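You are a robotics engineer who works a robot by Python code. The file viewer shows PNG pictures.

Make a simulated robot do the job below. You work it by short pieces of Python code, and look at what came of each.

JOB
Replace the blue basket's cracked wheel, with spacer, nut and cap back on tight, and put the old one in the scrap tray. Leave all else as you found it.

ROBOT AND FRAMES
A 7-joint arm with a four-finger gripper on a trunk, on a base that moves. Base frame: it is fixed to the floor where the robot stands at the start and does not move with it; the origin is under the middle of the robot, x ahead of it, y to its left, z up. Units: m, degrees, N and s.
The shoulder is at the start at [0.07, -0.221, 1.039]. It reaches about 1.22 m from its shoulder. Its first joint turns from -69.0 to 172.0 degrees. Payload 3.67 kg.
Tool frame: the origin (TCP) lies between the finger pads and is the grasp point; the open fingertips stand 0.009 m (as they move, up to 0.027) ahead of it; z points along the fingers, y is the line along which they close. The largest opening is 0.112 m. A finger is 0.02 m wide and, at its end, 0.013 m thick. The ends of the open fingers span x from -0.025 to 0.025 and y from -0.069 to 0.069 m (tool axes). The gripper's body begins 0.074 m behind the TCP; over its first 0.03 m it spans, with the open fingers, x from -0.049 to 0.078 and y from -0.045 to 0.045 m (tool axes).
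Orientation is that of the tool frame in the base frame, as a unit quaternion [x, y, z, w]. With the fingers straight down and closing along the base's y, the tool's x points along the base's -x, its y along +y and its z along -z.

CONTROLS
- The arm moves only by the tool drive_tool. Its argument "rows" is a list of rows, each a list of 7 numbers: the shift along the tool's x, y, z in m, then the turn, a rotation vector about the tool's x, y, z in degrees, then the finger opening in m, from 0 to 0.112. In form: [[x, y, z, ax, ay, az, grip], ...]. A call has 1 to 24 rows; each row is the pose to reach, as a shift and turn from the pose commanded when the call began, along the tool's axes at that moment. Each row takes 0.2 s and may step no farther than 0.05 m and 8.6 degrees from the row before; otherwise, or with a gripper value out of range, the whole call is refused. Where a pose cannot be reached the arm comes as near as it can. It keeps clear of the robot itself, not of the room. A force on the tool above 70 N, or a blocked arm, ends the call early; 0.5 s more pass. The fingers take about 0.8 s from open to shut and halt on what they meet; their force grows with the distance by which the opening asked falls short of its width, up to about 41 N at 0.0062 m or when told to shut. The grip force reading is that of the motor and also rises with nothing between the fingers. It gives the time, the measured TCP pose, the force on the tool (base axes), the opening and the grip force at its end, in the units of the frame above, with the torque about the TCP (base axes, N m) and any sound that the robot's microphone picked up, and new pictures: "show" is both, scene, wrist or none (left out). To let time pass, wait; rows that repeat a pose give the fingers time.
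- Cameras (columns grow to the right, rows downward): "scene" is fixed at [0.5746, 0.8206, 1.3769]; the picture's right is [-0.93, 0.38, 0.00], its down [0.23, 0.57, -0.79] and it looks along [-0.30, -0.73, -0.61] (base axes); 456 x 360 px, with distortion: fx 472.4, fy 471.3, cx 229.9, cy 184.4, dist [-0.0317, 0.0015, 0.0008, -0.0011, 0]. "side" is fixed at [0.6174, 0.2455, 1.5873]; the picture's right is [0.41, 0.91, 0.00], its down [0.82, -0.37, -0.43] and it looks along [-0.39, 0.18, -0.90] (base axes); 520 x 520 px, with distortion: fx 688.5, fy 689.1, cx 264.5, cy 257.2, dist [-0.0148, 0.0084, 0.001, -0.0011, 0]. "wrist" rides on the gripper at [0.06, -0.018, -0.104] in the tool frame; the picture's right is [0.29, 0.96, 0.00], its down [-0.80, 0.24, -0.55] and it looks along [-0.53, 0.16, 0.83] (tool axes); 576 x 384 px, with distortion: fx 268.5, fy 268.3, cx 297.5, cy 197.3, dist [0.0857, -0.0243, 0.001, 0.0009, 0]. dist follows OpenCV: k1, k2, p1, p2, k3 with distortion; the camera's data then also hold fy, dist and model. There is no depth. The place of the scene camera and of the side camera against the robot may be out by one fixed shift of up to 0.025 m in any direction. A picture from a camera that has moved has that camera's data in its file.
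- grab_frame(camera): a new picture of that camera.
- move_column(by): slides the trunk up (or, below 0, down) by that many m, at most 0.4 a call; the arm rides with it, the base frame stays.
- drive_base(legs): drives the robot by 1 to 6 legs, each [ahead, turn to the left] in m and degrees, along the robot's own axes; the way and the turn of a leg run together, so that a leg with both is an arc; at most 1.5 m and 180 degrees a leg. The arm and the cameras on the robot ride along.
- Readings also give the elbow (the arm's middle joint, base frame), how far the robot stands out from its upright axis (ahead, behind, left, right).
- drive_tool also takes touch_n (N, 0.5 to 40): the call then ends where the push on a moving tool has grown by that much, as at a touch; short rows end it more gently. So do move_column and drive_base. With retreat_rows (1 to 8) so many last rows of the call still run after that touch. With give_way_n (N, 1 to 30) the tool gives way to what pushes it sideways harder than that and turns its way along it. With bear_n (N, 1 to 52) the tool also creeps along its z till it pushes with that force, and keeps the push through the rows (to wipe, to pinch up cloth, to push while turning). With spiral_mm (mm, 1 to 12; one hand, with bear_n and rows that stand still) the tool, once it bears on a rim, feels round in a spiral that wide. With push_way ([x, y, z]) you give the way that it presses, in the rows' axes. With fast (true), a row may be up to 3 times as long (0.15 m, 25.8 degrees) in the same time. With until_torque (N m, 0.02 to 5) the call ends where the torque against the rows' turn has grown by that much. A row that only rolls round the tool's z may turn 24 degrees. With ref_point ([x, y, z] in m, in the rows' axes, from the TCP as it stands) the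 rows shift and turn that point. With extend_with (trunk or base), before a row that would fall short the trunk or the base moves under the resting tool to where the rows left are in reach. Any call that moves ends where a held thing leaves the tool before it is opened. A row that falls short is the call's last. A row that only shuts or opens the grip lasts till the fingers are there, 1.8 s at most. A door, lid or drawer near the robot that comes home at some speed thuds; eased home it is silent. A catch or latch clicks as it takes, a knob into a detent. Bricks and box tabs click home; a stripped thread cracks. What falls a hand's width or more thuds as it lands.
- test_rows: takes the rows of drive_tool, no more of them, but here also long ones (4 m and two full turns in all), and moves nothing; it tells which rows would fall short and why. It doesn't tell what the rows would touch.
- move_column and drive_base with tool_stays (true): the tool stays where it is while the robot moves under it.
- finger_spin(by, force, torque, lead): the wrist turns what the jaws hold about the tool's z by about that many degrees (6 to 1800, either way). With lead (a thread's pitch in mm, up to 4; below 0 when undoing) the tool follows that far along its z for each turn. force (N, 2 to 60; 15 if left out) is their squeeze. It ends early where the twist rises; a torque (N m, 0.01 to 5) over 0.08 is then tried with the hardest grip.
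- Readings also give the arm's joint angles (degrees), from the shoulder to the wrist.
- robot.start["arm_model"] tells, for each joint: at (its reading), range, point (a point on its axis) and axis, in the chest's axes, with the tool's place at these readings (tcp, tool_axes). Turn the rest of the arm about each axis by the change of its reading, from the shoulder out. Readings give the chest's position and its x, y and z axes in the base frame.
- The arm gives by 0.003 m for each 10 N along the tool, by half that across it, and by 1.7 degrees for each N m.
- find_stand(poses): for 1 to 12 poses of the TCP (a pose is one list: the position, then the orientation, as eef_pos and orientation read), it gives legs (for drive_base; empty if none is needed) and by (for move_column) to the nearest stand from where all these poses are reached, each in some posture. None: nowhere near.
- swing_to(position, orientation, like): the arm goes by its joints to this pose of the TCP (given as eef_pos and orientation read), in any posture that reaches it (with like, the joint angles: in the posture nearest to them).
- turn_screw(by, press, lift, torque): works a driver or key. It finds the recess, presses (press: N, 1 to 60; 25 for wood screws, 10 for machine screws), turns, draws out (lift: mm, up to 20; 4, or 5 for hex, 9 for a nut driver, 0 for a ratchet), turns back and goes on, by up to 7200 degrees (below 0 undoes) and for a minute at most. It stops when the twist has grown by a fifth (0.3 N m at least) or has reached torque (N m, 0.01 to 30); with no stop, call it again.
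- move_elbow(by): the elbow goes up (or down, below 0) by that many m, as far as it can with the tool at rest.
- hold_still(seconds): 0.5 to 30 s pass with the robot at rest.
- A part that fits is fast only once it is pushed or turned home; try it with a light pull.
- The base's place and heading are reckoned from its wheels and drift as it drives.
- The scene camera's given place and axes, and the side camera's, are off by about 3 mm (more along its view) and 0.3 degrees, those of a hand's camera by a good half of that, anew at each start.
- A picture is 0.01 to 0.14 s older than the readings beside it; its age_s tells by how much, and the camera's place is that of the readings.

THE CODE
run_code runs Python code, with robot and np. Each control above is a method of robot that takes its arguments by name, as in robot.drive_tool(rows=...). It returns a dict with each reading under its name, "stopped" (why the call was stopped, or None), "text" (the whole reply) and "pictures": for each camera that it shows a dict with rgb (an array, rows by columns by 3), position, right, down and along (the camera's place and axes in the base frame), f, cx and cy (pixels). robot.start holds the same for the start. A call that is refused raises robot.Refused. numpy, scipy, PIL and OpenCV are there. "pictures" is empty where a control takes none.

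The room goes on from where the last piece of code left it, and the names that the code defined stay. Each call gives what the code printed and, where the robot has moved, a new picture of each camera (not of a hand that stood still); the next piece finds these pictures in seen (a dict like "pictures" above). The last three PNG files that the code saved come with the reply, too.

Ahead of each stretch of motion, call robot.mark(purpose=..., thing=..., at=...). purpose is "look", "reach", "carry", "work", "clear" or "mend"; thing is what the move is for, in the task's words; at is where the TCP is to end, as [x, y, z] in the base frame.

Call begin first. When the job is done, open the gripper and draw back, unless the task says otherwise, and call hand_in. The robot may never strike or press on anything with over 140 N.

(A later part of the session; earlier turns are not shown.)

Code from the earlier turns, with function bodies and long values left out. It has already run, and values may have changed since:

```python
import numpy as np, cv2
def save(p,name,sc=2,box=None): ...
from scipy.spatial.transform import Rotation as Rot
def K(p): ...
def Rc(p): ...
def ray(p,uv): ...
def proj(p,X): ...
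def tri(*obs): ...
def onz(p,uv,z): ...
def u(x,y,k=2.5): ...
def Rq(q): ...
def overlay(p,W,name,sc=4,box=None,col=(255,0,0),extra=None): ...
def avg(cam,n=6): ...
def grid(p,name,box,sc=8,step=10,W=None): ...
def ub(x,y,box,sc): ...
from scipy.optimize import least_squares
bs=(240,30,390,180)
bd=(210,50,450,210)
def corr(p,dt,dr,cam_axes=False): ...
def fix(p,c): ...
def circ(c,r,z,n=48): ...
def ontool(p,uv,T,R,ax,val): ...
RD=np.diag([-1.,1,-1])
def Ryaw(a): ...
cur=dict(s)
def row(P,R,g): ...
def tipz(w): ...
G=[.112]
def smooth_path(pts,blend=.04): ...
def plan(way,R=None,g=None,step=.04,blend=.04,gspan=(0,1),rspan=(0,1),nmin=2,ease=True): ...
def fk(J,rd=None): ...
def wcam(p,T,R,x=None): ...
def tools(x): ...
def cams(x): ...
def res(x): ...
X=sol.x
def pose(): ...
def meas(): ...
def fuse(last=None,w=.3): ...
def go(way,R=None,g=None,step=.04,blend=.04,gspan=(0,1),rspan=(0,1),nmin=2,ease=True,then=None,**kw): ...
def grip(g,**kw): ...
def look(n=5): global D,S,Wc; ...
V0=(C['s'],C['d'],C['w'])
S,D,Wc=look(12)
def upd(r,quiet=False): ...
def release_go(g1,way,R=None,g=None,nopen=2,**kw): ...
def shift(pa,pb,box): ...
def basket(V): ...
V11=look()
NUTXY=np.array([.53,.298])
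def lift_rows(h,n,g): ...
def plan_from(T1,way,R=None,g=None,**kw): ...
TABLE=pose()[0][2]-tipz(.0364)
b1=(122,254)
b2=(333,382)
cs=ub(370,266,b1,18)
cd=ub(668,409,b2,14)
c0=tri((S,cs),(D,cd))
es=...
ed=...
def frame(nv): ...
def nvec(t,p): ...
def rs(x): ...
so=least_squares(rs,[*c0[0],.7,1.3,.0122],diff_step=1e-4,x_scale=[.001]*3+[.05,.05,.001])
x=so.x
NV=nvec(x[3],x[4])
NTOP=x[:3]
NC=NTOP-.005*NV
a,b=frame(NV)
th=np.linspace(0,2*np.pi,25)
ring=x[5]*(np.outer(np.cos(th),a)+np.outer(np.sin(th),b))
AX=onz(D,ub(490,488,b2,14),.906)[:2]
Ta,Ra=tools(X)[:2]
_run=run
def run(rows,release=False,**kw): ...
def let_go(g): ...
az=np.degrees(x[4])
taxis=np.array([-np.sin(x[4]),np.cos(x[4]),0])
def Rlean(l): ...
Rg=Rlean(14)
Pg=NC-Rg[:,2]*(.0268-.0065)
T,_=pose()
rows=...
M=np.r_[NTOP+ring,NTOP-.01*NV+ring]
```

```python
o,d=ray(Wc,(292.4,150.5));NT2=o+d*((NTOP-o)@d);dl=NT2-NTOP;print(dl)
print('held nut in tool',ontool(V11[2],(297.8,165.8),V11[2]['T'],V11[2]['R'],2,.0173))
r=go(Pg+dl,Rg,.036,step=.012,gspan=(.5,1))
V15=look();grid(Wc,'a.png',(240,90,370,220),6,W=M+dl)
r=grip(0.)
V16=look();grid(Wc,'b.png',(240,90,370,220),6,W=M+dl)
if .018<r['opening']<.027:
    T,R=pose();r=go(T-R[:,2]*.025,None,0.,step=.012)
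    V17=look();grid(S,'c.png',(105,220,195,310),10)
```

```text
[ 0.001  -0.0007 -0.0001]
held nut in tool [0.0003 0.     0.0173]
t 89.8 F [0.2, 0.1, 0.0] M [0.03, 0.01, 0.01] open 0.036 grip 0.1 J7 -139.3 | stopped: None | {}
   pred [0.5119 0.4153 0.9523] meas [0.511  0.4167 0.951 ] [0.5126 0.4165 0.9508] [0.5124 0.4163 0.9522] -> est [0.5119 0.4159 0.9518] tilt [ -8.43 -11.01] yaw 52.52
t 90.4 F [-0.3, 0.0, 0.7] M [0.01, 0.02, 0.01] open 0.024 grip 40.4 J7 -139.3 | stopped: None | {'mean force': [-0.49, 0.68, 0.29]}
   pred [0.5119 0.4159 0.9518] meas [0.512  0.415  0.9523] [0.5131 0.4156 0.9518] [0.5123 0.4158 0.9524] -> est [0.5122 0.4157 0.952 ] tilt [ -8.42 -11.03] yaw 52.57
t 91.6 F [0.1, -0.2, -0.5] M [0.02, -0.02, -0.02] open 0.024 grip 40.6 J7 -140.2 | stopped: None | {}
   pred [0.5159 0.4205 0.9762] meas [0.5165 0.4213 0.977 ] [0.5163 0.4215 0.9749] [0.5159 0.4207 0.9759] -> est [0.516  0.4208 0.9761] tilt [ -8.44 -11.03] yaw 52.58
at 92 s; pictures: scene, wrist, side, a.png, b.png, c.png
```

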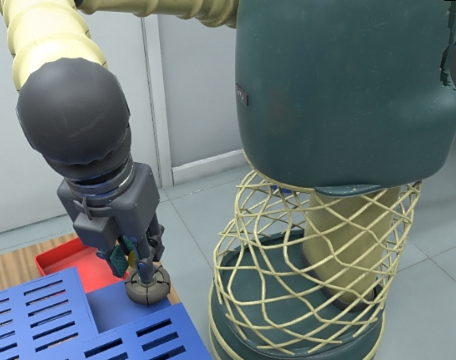

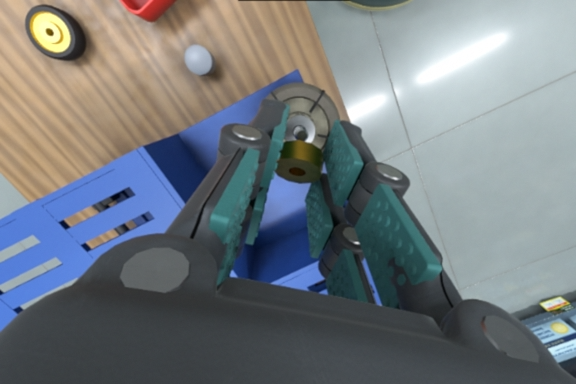

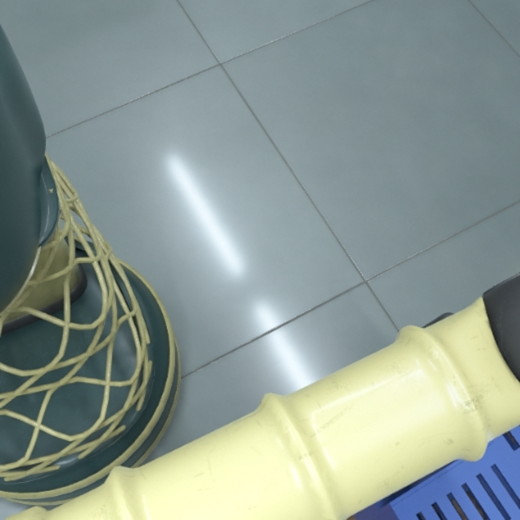

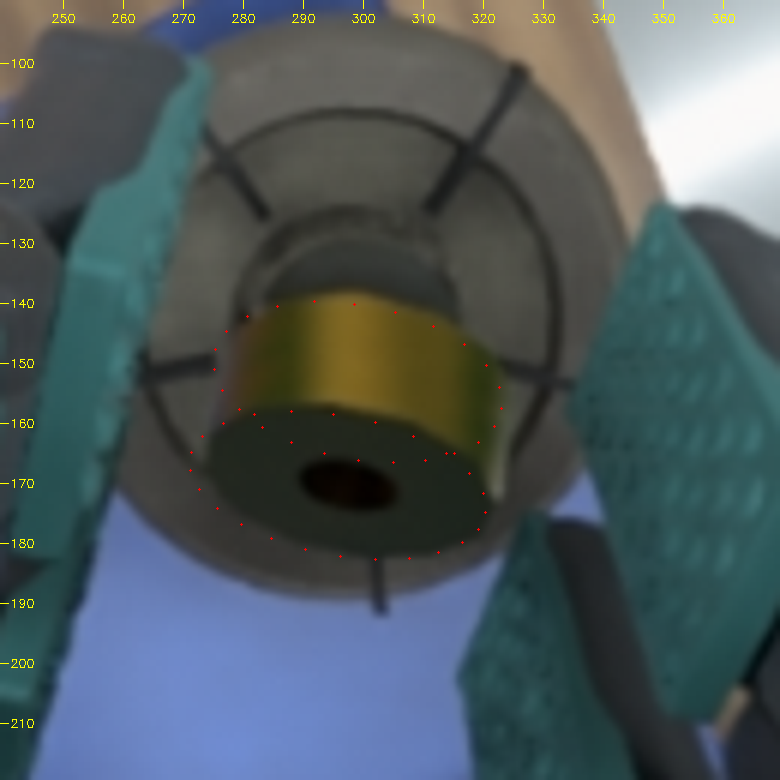

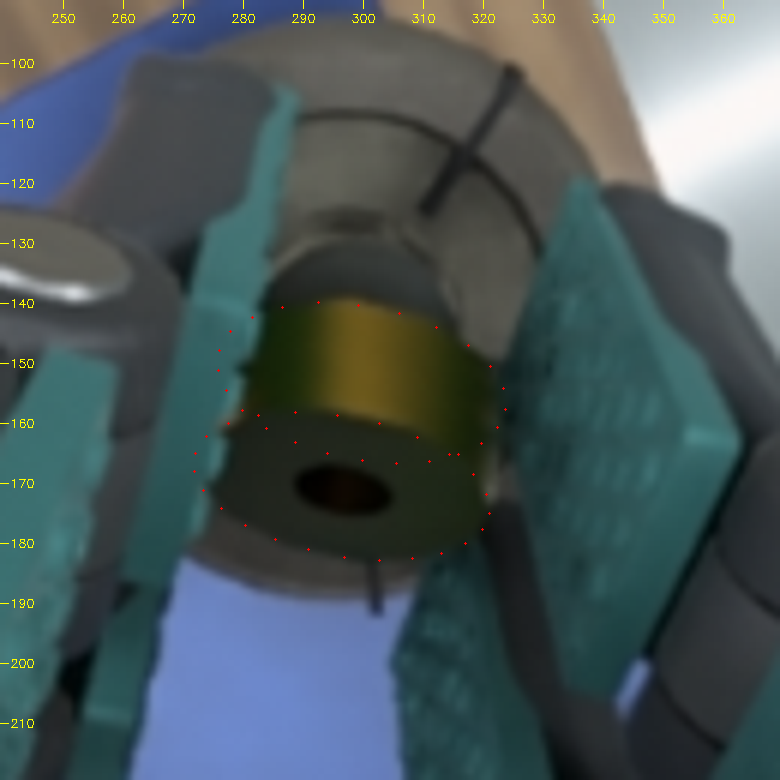

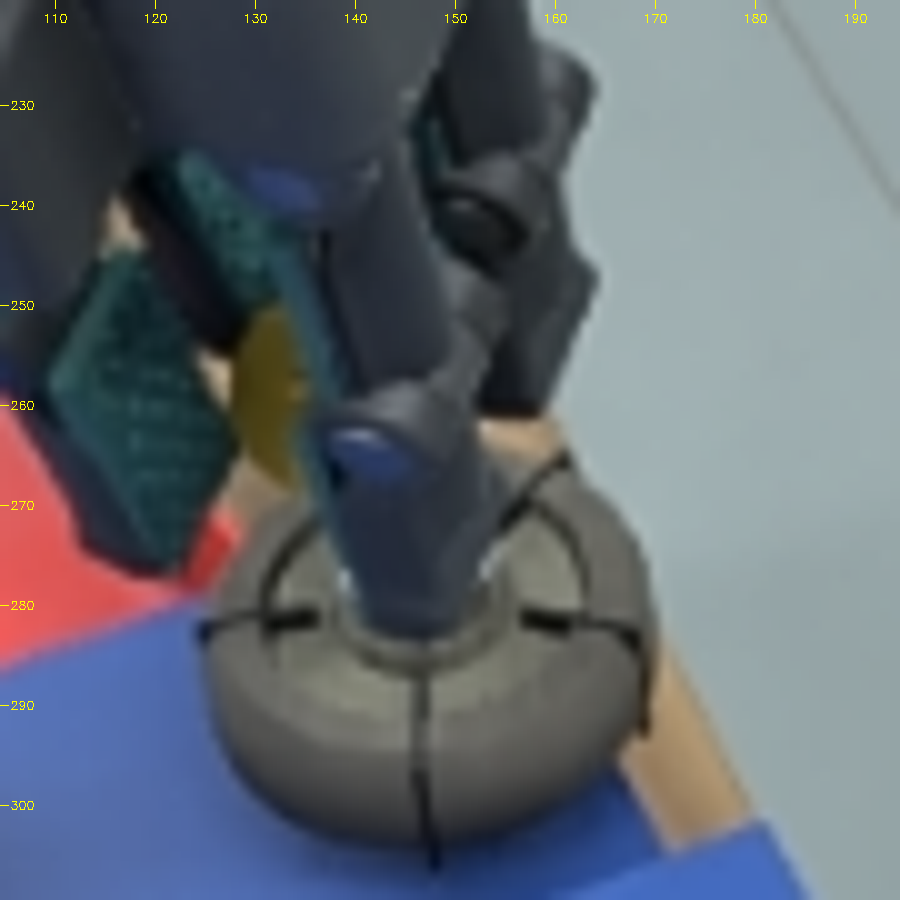

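```python
robot.mark(purpose='carry',thing='nut',at=[*NUTXY,.691])
Rp=Rot.from_euler('y',-5,degrees=True).as_matrix()@RD
r=go([[*NUTXY,1.0],[*NUTXY,.701]],Rp,0.,blend=.05,step=.045,rspan=(0,.6))
r=go([*NUTXY,.683],Rp,0.,step=.003,ease=False,touch_n=2.5)
V18=look(10);grid(Wc,'a.png',(220,80,400,280),5)
grid(S,'b.png',(122,254,174,308),18,5);grid(D,'c.png',(333,382,401,450),14,5)
```

```text
t 95.0 F [-0.3, -0.2, 0.1] M [0.0, 0.0, 0.01] open 0.0236 grip 41.0 J7 -74.0 | stopped: None | {}
   pred [0.53  0.298 0.701] meas [0.53   0.2988 0.7026] [0.53   0.2998 0.6998] [0.5286 0.2991 0.7015] -> est [0.5296 0.299  0.7012] tilt [5.01 0.13] yaw -0.13
t 96.8 F [0.4, 1.0, 1.7] M [0.01, 0.09, -0.03] open 0.0236 grip 40.4 J7 -74.0 | stopped: stopped in row 6: the force on the tool changed by as much as was asked; the commanded pose now lies on the row's line, as far along as the tool got | {}
   pred None meas [0.5301 0.2987 0.6888] [0.5311 0.2978 0.6884] [0.5298 0.2985 0.689 ] -> est [0.5303 0.2984 0.6887] tilt [4.91 0.15] yaw -0.12
at 97 s; pictures: scene, wrist, side, a.png, b.png, c.png
```

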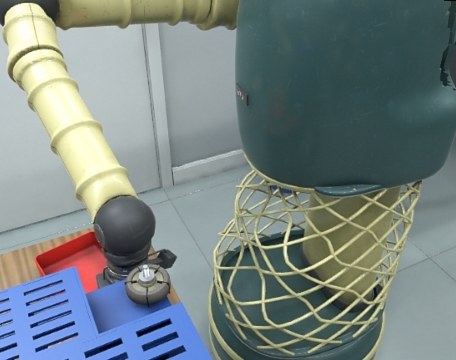

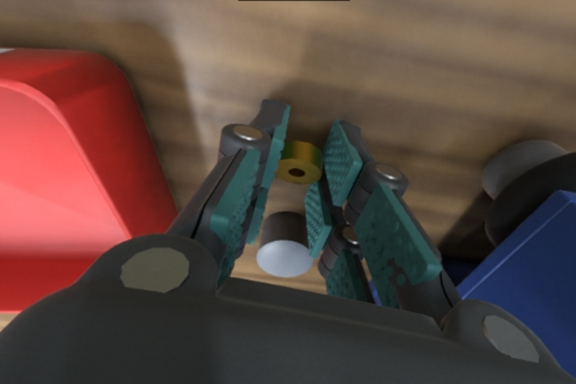

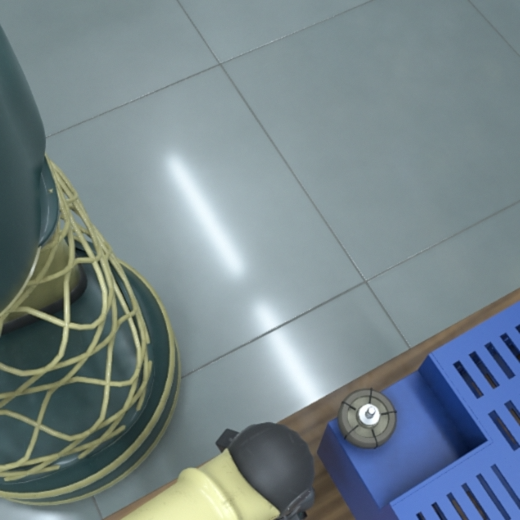

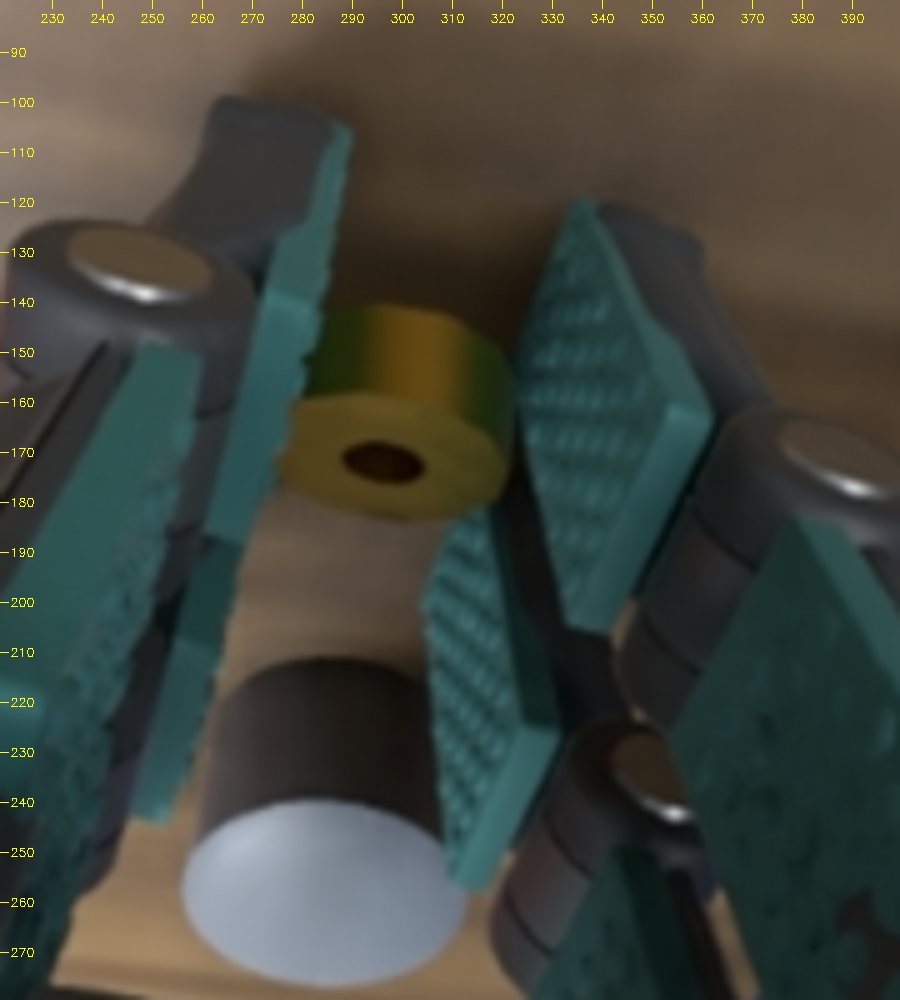

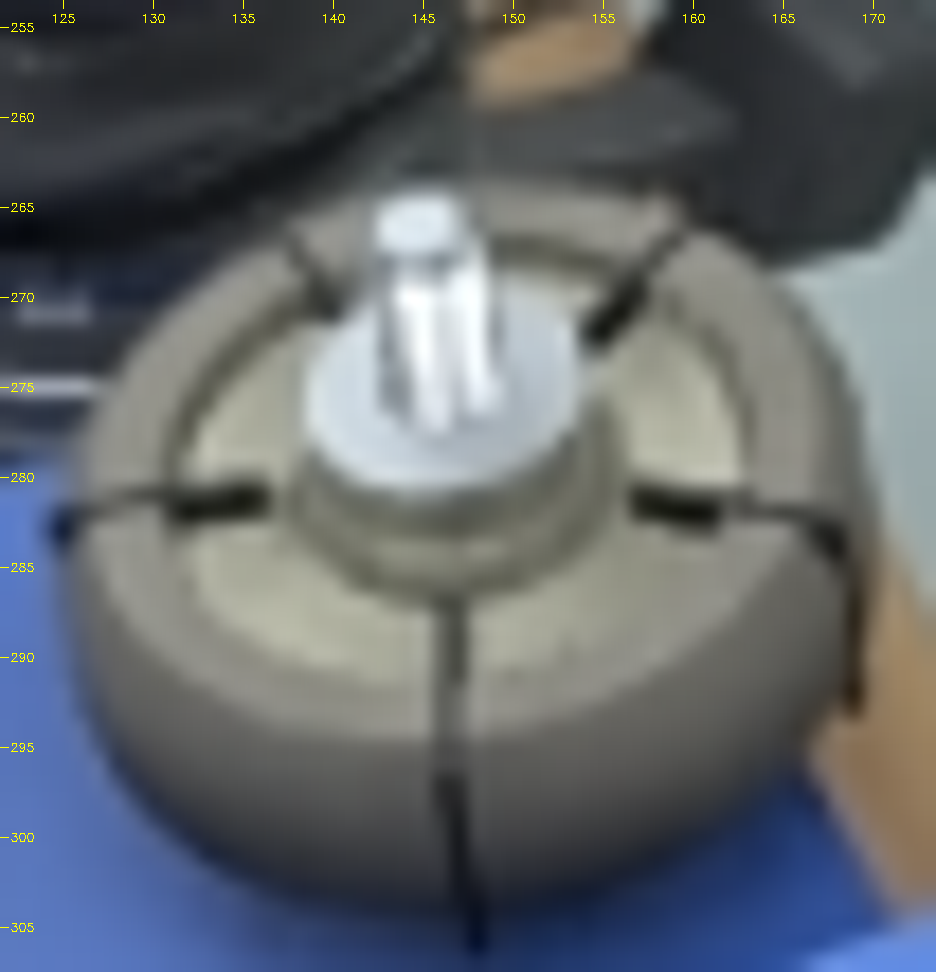

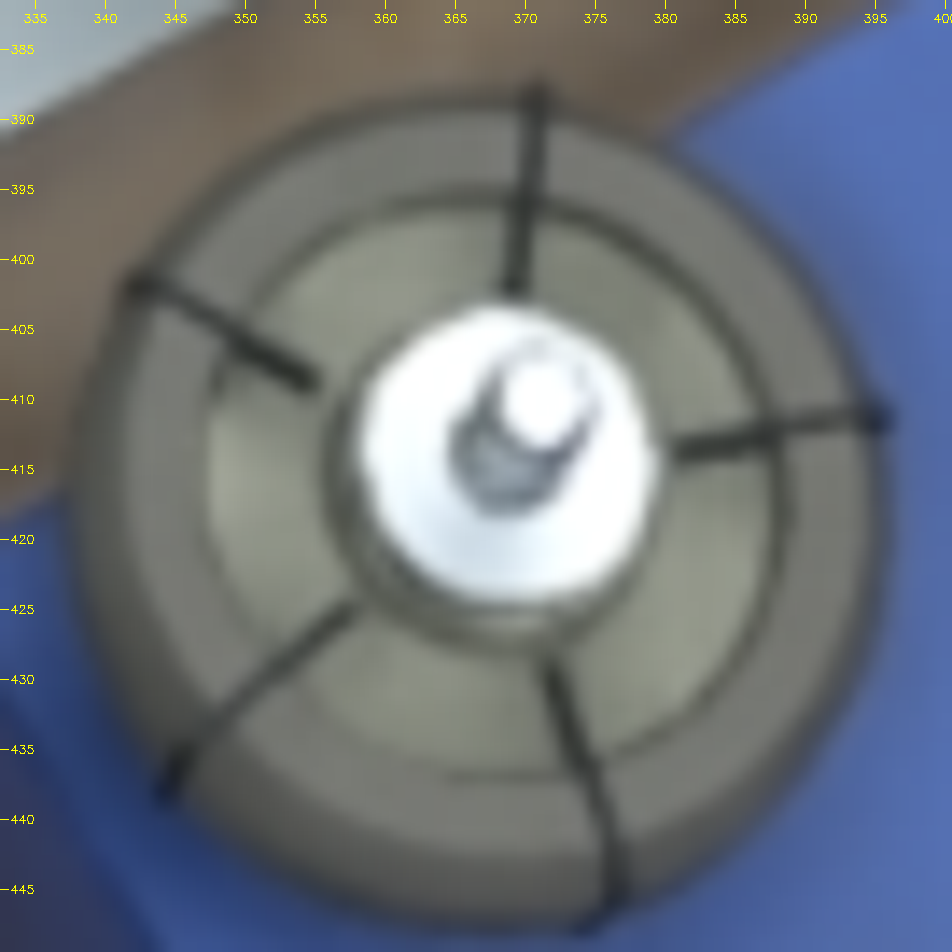

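```python
print('spacer top',tri((S,ub(444,385,b1,18)),(D,ub(506,453,b2,14))))
print('axle top',tri((S,ub(419,224,b1,18)),(D,ub(545,400,b2,14))))
AX=np.array([.5062,.4075])
sp=tri((S,ub(444,385,b1,18)),(D,ub(506,453,b2,14)))[0]
dirc=(S['position']-sp)[:2];dirc/=np.linalg.norm(dirc)
def z_at(p,v,xy):
    zs=np.linspace(.87,.95,161);vs=proj(p,np.c_[np.tile(xy,(161,1)),zs])[:,1];return float(np.interp(-v,-vs,zs))
print('spacer rim',z_at(S,ub(0,491,b1,18)[1],sp[:2]+.01*dirc),'bottom',z_at(S,ub(0,542,b1,18)[1],sp[:2]+.01*dirc),'boss foot',z_at(S,ub(0,606,b1,18)[1],sp[:2]+.012*dirc),'tyre shoulder',z_at(S,ub(0,738,b1,18)[1],sp[:2]+.0255*dirc))
robot.mark(purpose='clear',thing='nut',at=[*NUTXY,.74])
r=let_go(.036)
V19=look();grid(Wc,'b.png',(240,90,370,220),6)
robot.mark(purpose='reach',thing='spacer',at=[*AX,.937])
T,_=pose()
r=go([[T[0]-.005,T[1],.995],[*AX,.995],[*AX,.955]],RD,.036,blend=[.06,.025],step=.045)
V20=look()
M=np.r_[circ(AX,.010,.9153,24),circ(AX,.003,.9316,12)]
grid(Wc,'a.png',(240,80,370,210),8,W=M)
```

```text
spacer top (array([0.5054, 0.4084, 0.9149]), [0.00034466967201190774, 0.00034466967201201274])
axle top (array([0.5055, 0.4087, 0.9318]), [0.00014012211534238878, 0.00014012211534233116])
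spacer rim 0.9145986980380776 bottom 0.9091821779764085 boss foot 0.904593136246049 tyre shoulder 0.9061182317526312
t 97.5 F [-0.6, -1.4, 0.3] M [-0.04, 0.02, 0.0] open 0.036 grip 0.1 J7 -74.0 | stopped: None | {'mean force': [-0.12, 0.07, 0.98]}
   pred [0.5303 0.2984 0.6887] meas [0.53   0.2974 0.689 ] [0.5301 0.298  0.6894] [0.53   0.2975 0.6899] -> est [0.5302 0.298  0.6891] tilt [4.89 0.15] yaw -0.14
t 100.4 F [0.2, -0.1, 0.5] M [-0.01, 0.02, -0.05] open 0.036 grip 0.1 J7 -83.3 | stopped: None | {}
   pred [0.5062 0.4075 0.955 ] meas [0.5069 0.4085 0.9566] [0.5075 0.4096 0.9545] [0.5063 0.4086 0.9563] -> est [0.5067 0.4086 0.9557] tilt [-0.06 -0.22] yaw -0.01
at 100 s; pictures: scene, wrist, side, b.png, a.png
```

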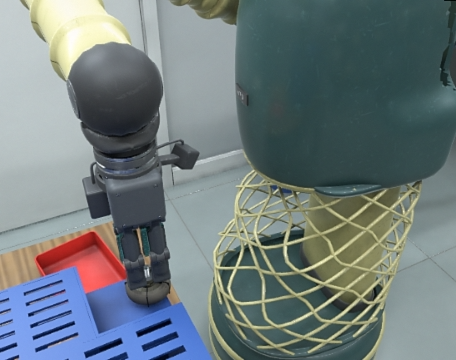

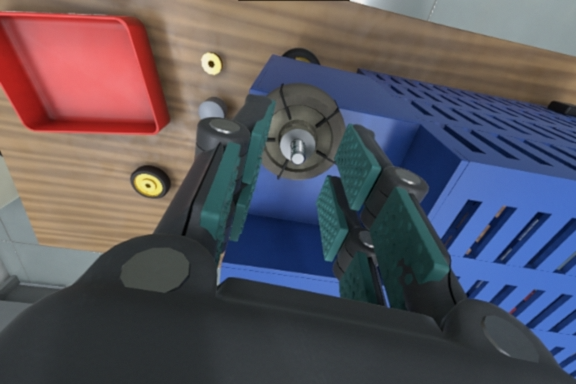

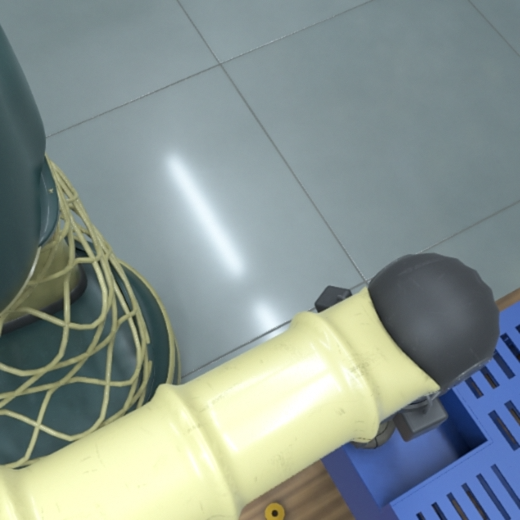

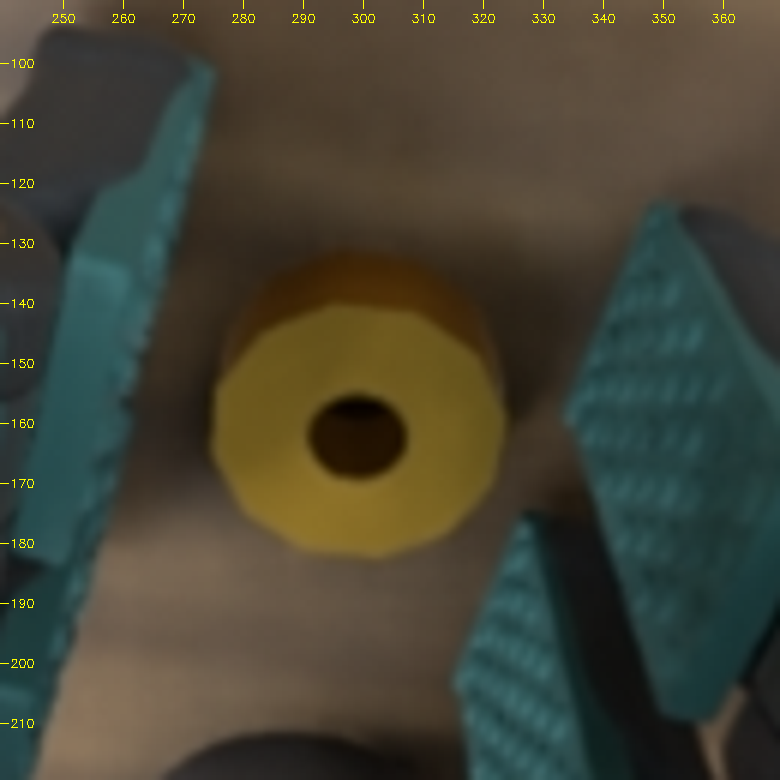

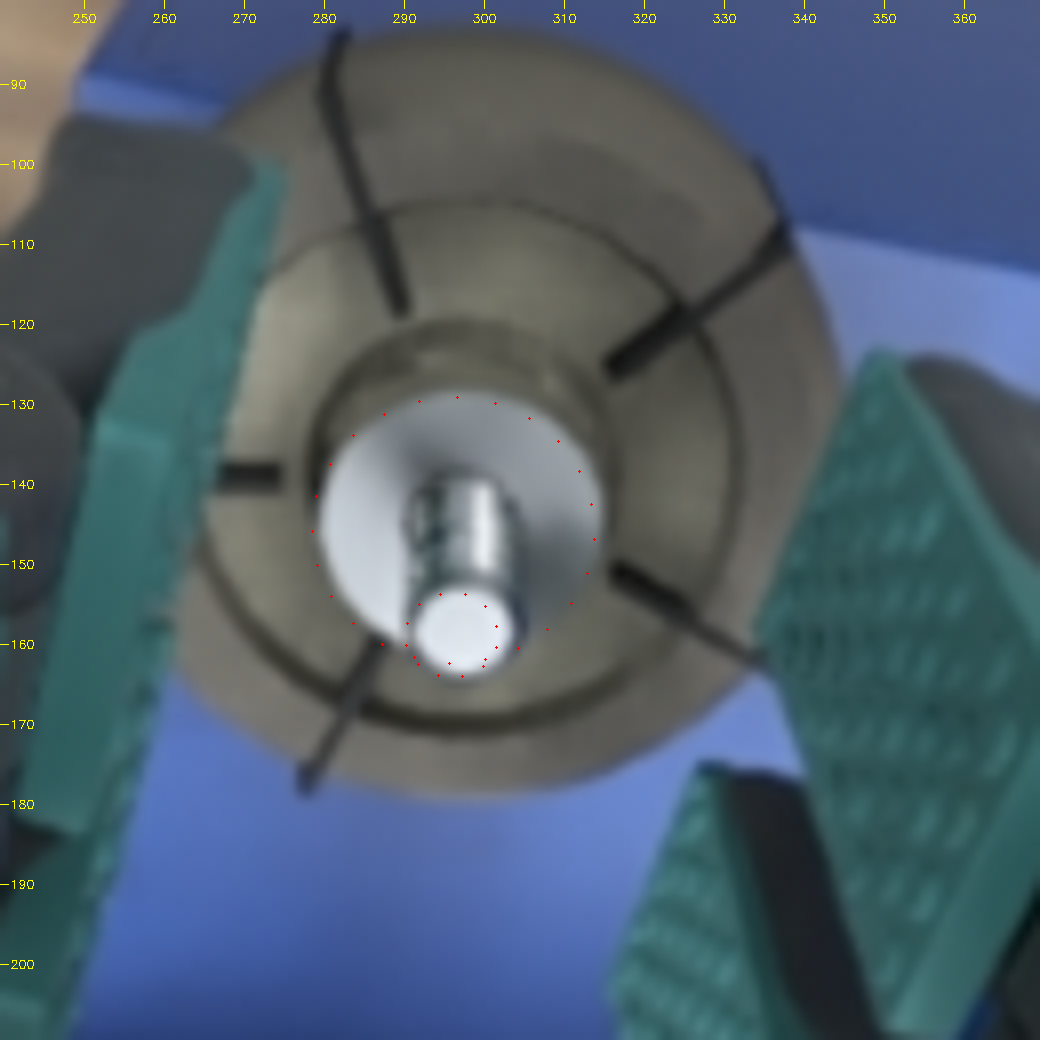

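```python
NUT=onz(V19[2],(299,162.2),.67);print('nut on table',NUT,onz(D,(275,511.5),.67))
sp=onz(Wc,(297.1,145.5),.915);ax=onz(Wc,(297.4,158.4),.9317);print(sp,ax)
AX=(sp[:2]+ax[:2])/2
r=go([*AX,.9373],RD,.030,step=.01)
V21=look();M=np.r_[circ(AX,.010,.915,24),circ(AX,.003,.9317,12)]
grid(Wc,'a.png',(240,90,370,220),7,W=M)
T,R=pose();Wf=np.array([T+R@np.array([x_,y_,tipz(.03)]) for x_ in(-.025,-.005,.005,.025) for y_ in(-.015,.015,.028)])
grid(S,'b.png',(110,240,190,320),10,W=Wf)
```

```text
nut on table [0.5302 0.2983 0.67  ] [0.5292 0.3    0.67  ]
[0.5056 0.4079 0.915 ] [0.5056 0.4081 0.9317]
t 101.2 F [0.8, -0.7, -0.5] M [0.04, 0.01, 0.02] open 0.03 grip 0.1 J7 -82.5 | stopped: None | {}
   pred [0.5056 0.408  0.9373] meas [0.5061 0.4073 0.9376] [0.5058 0.4078 0.9363] [0.5049 0.4072 0.9374] -> est [0.5056 0.4077 0.9372] tilt [-0.03 -0.02] yaw -0.02
at 101 s; pictures: scene, wrist, side, a.png, b.png
```

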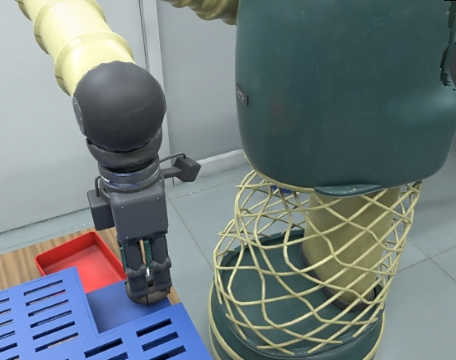

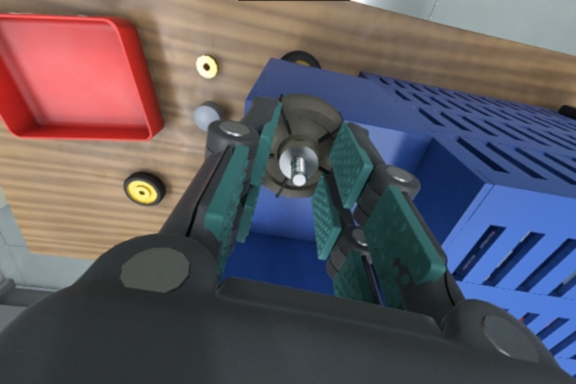

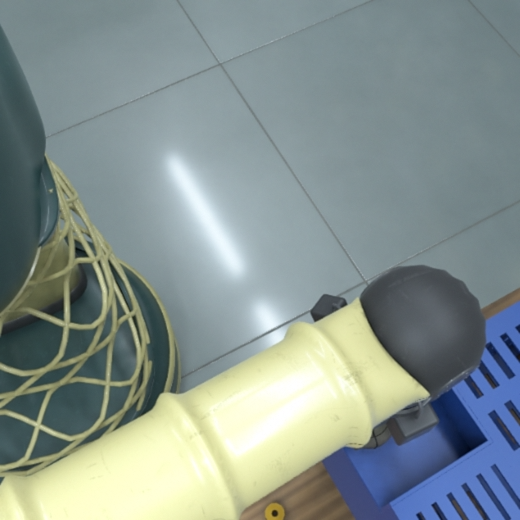

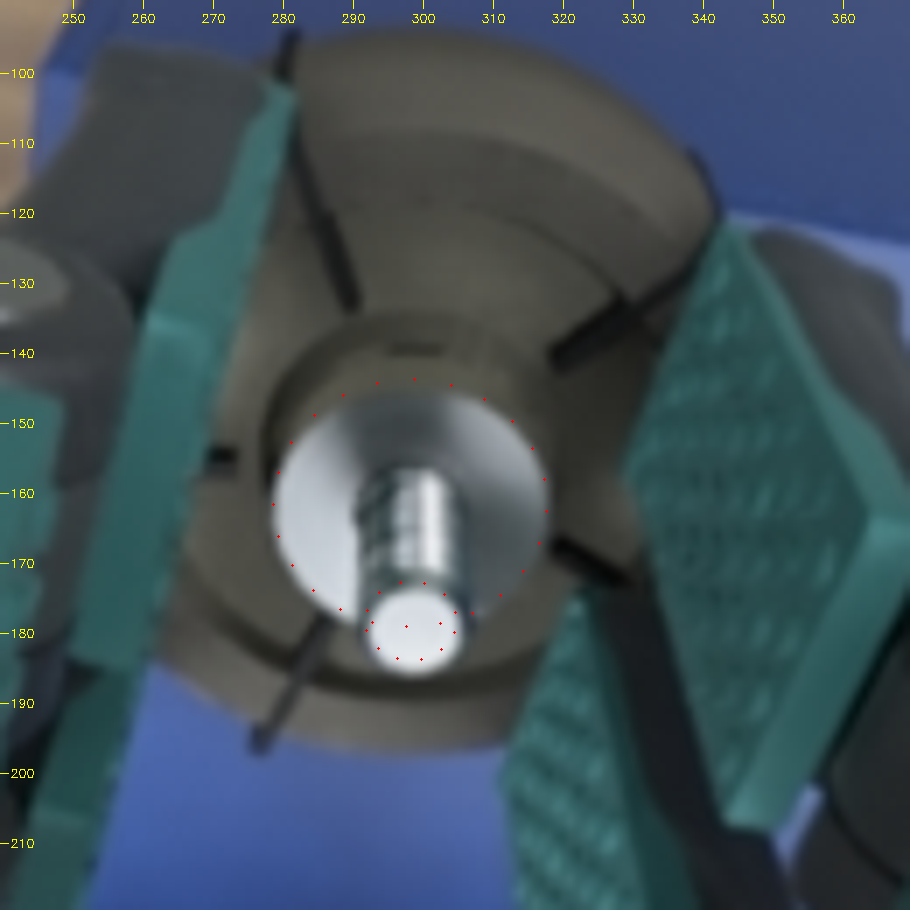

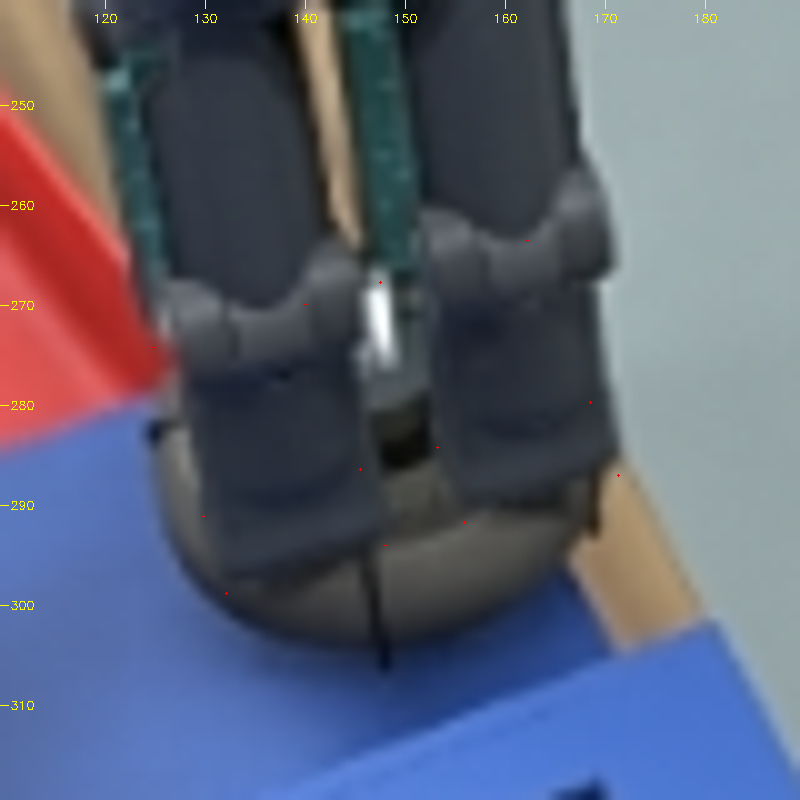

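```python
r=grip(.012)
V22=look();grid(Wc,'a.png',(240,90,370,220),6)
if .014<r['opening']<.0195:
    SPXY=np.array([.478,.293])
    robot.mark(purpose='carry',thing='spacer',at=[*SPXY,.688])
    T,R=pose();r=go(T+[0,0,.032],None,.012,step=.01)
    V23=look();grid(Wc,'b.png',(240,90,370,220),6);grid(S,'c.png',(110,230,190,310),10)
```

```text
t 101.8 F [0.4, 3.5, 0.4] M [0.05, -0.05, -0.03] open 0.0159 grip 19.7 J7 -82.5 | stopped: None | {'mean force': [0.38, 0.92, 0.29]}
   pred [0.5056 0.4077 0.9372] meas [0.5063 0.4075 0.9375] [0.5061 0.4081 0.9362] [0.5053 0.4079 0.9372] -> est [0.5058 0.4078 0.9371] tilt [-0.03  0.02] yaw -0.02
t 103.3 F [0.2, 0.2, 0.3] M [0.02, 0.0, 0.02] open 0.0159 grip 18.7 J7 -83.0 | stopped: None | {}
   pred [0.5058 0.4078 0.9691] meas [0.5044 0.4061 0.9685] [0.5047 0.4064 0.9675] [0.5047 0.4063 0.9686] -> est [0.5052 0.407  0.9686] tilt [-0.02  0.03] yaw -0.05
at 103 s; pictures: scene, wrist, side, a.png, b.png, c.png
```

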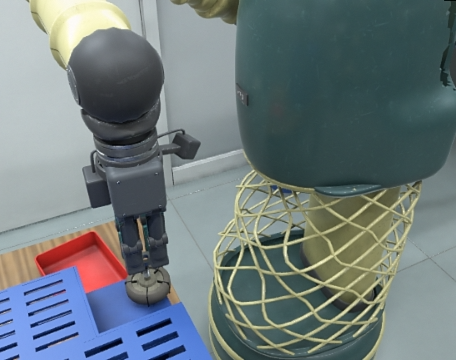

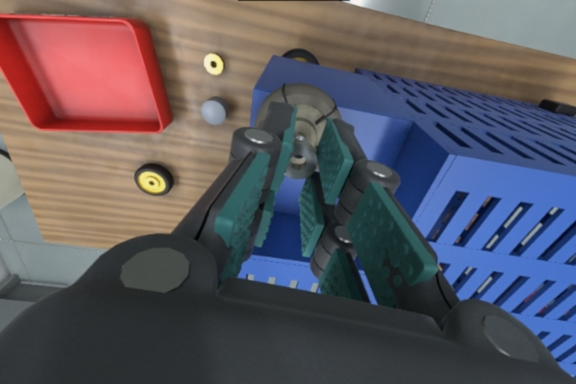

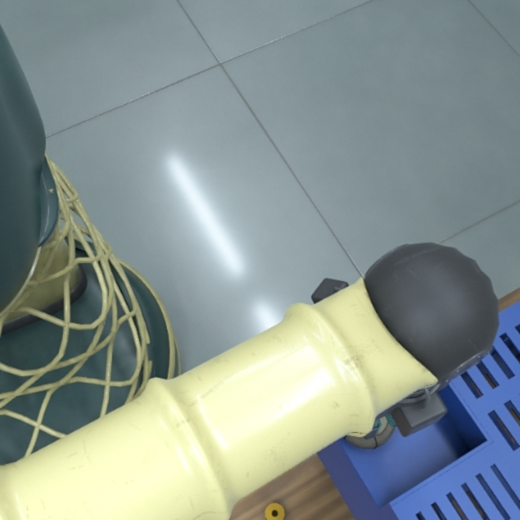

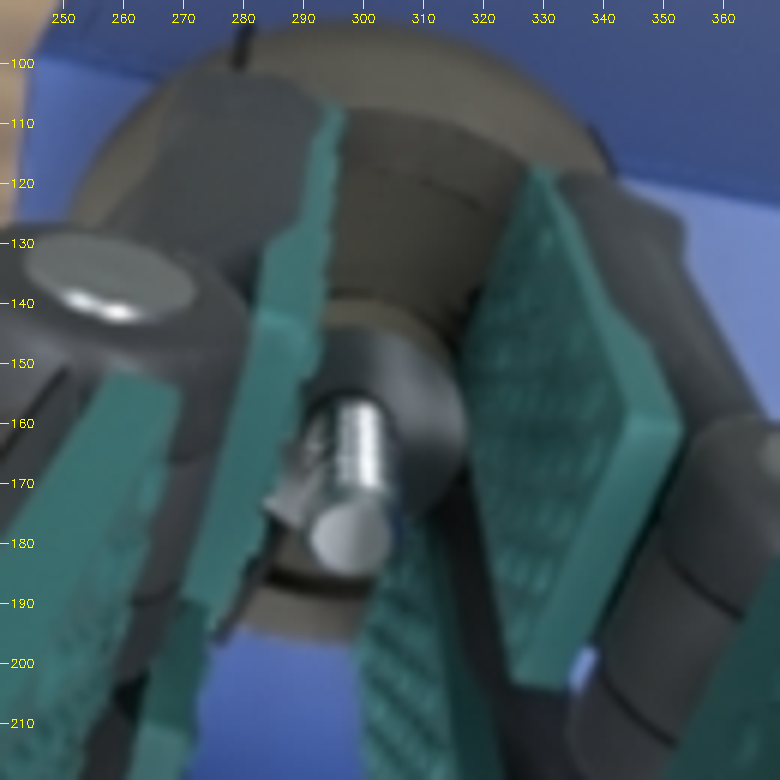

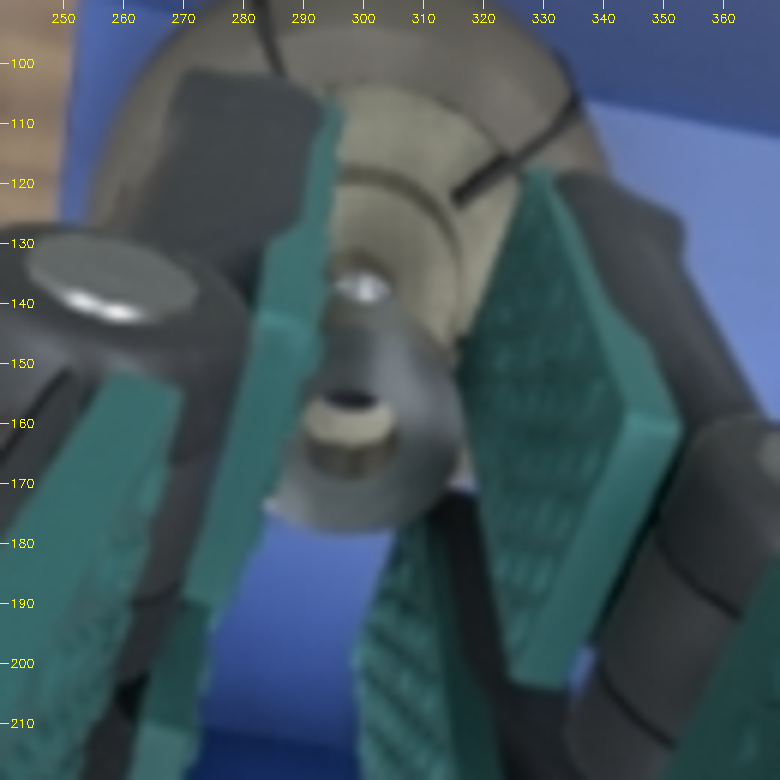

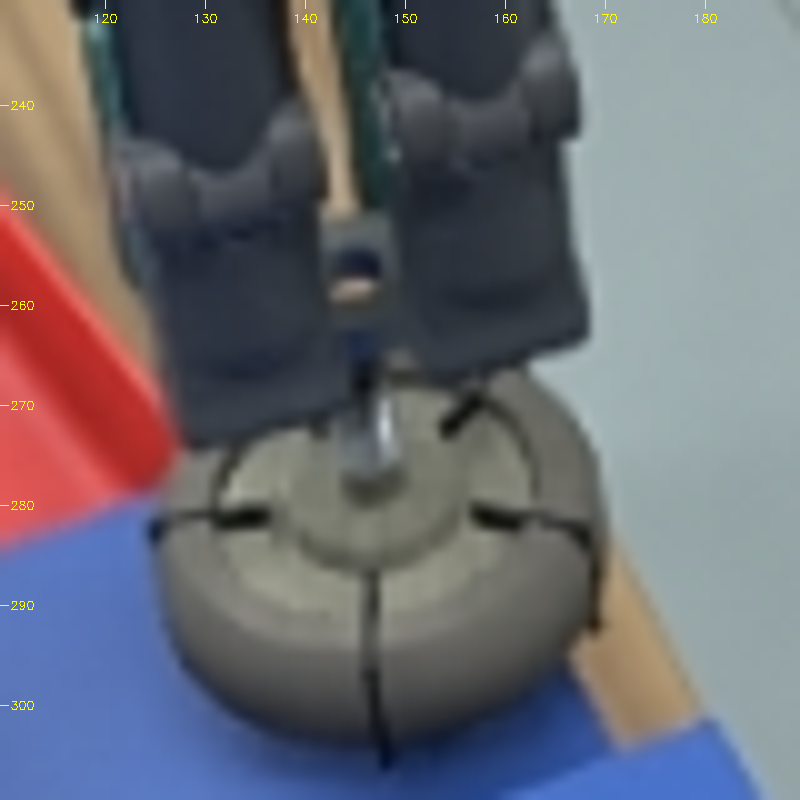

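```python
r=go([[*SPXY,.985],[*SPXY,.697]],RD,.012,blend=.05,step=.045)
r=go([*SPXY,.680],RD,.012,step=.003,ease=False,touch_n=2.5)
SP_T=pose()[0]
V24=look(10);basket(V24);grid(Wc,'a.png',(240,90,370,220),6)
grid(S,'b.png',(122,254,174,308),18,5);grid(D,'c.png',(333,382,401,450),14,5)
if r['stopped'] and abs(SP_T[2]-.688)<.003 and r['grasp_force']>5:
    robot.mark(purpose='clear',thing='spacer',at=[*SPXY,.74])
    r=let_go(.032)
    V25=look();grid(Wc,'a.png',(240,90,370,220),6)
    robot.mark(purpose='reach',thing='cracked wheel',at=[*AX,.915])
    T,_=pose()
    r=go([[T[0],T[1],.995],[*AX,.995],[*AX,.948]],RD,.074,blend=[.06,.025],step=.045,gspan=(.45,.85))
    V26=look();M=np.r_[circ(AX,.029,.896),circ(AX,.003,.9317,12)];grid(Wc,'c.png',(230,70,380,220),6,W=M)
```

```text
t 105.9 F [-0.2, -0.2, 0.6] M [0.03, 0.0, 0.01] open 0.0159 grip 18.2 J7 -71.8 | stopped: None | {}
   pred [0.478 0.293 0.697] meas [0.4782 0.2937 0.6972] [0.4785 0.2935 0.6957] [0.4765 0.2939 0.6975] -> est [0.4778 0.2935 0.6969] tilt [0.13 0.14] yaw -0.04
t 107.5 F [0.1, -0.7, 0.4] M [0.0, 0.01, 0.02] open 0.0159 grip 19.5 J7 -71.9 | stopped: stopped in row 5: the force on the tool changed by as much as was asked; the commanded pose now lies on the row's line, as far along as the tool got | {}
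   pred None meas [0.4786 0.2946 0.6867] [0.4797 0.2953 0.6863] [0.479  0.2937 0.6879] -> est [0.4791 0.2945 0.687 ] tilt [0.19 0.11] yaw -0.08
basket at [0.5077 0.5207] moved [ 0.0039 -0.0038] 0.99
basket at [0.6167 0.4529] moved [ 0.0049 -0.0022] 0.977
t 108.0 F [-0.1, 0.3, 2.2] M [0.0, 0.03, -0.02] open 0.032 grip 0.0 J7 -71.9 | stopped: None | {'mean force': [0.03, 0.29, 1.54]}
   pred [0.4791 0.2945 0.687 ] meas [0.4781 0.294  0.6868] [0.479  0.2945 0.6864] [0.4784 0.2952 0.6886] -> est [0.4788 0.2945 0.6871] tilt [0.14 0.14] yaw -0.09
t 111.0 F [-0.5, 0.1, 0.0] M [-0.02, -0.02, -0.01] open 0.0742 grip 0.0 J7 -82.9 | stopped: None | {}
   pred [0.5056 0.408  0.948 ] meas [0.5056 0.4072 0.9492] [0.5058 0.4058 0.9476] [0.5053 0.4063 0.9493] -> est [0.5056 0.4067 0.9486] tilt [-0.04 -0.07] yaw -0.01
at 111 s; pictures: scene, wrist, side, b.png, a.png, c.png
```

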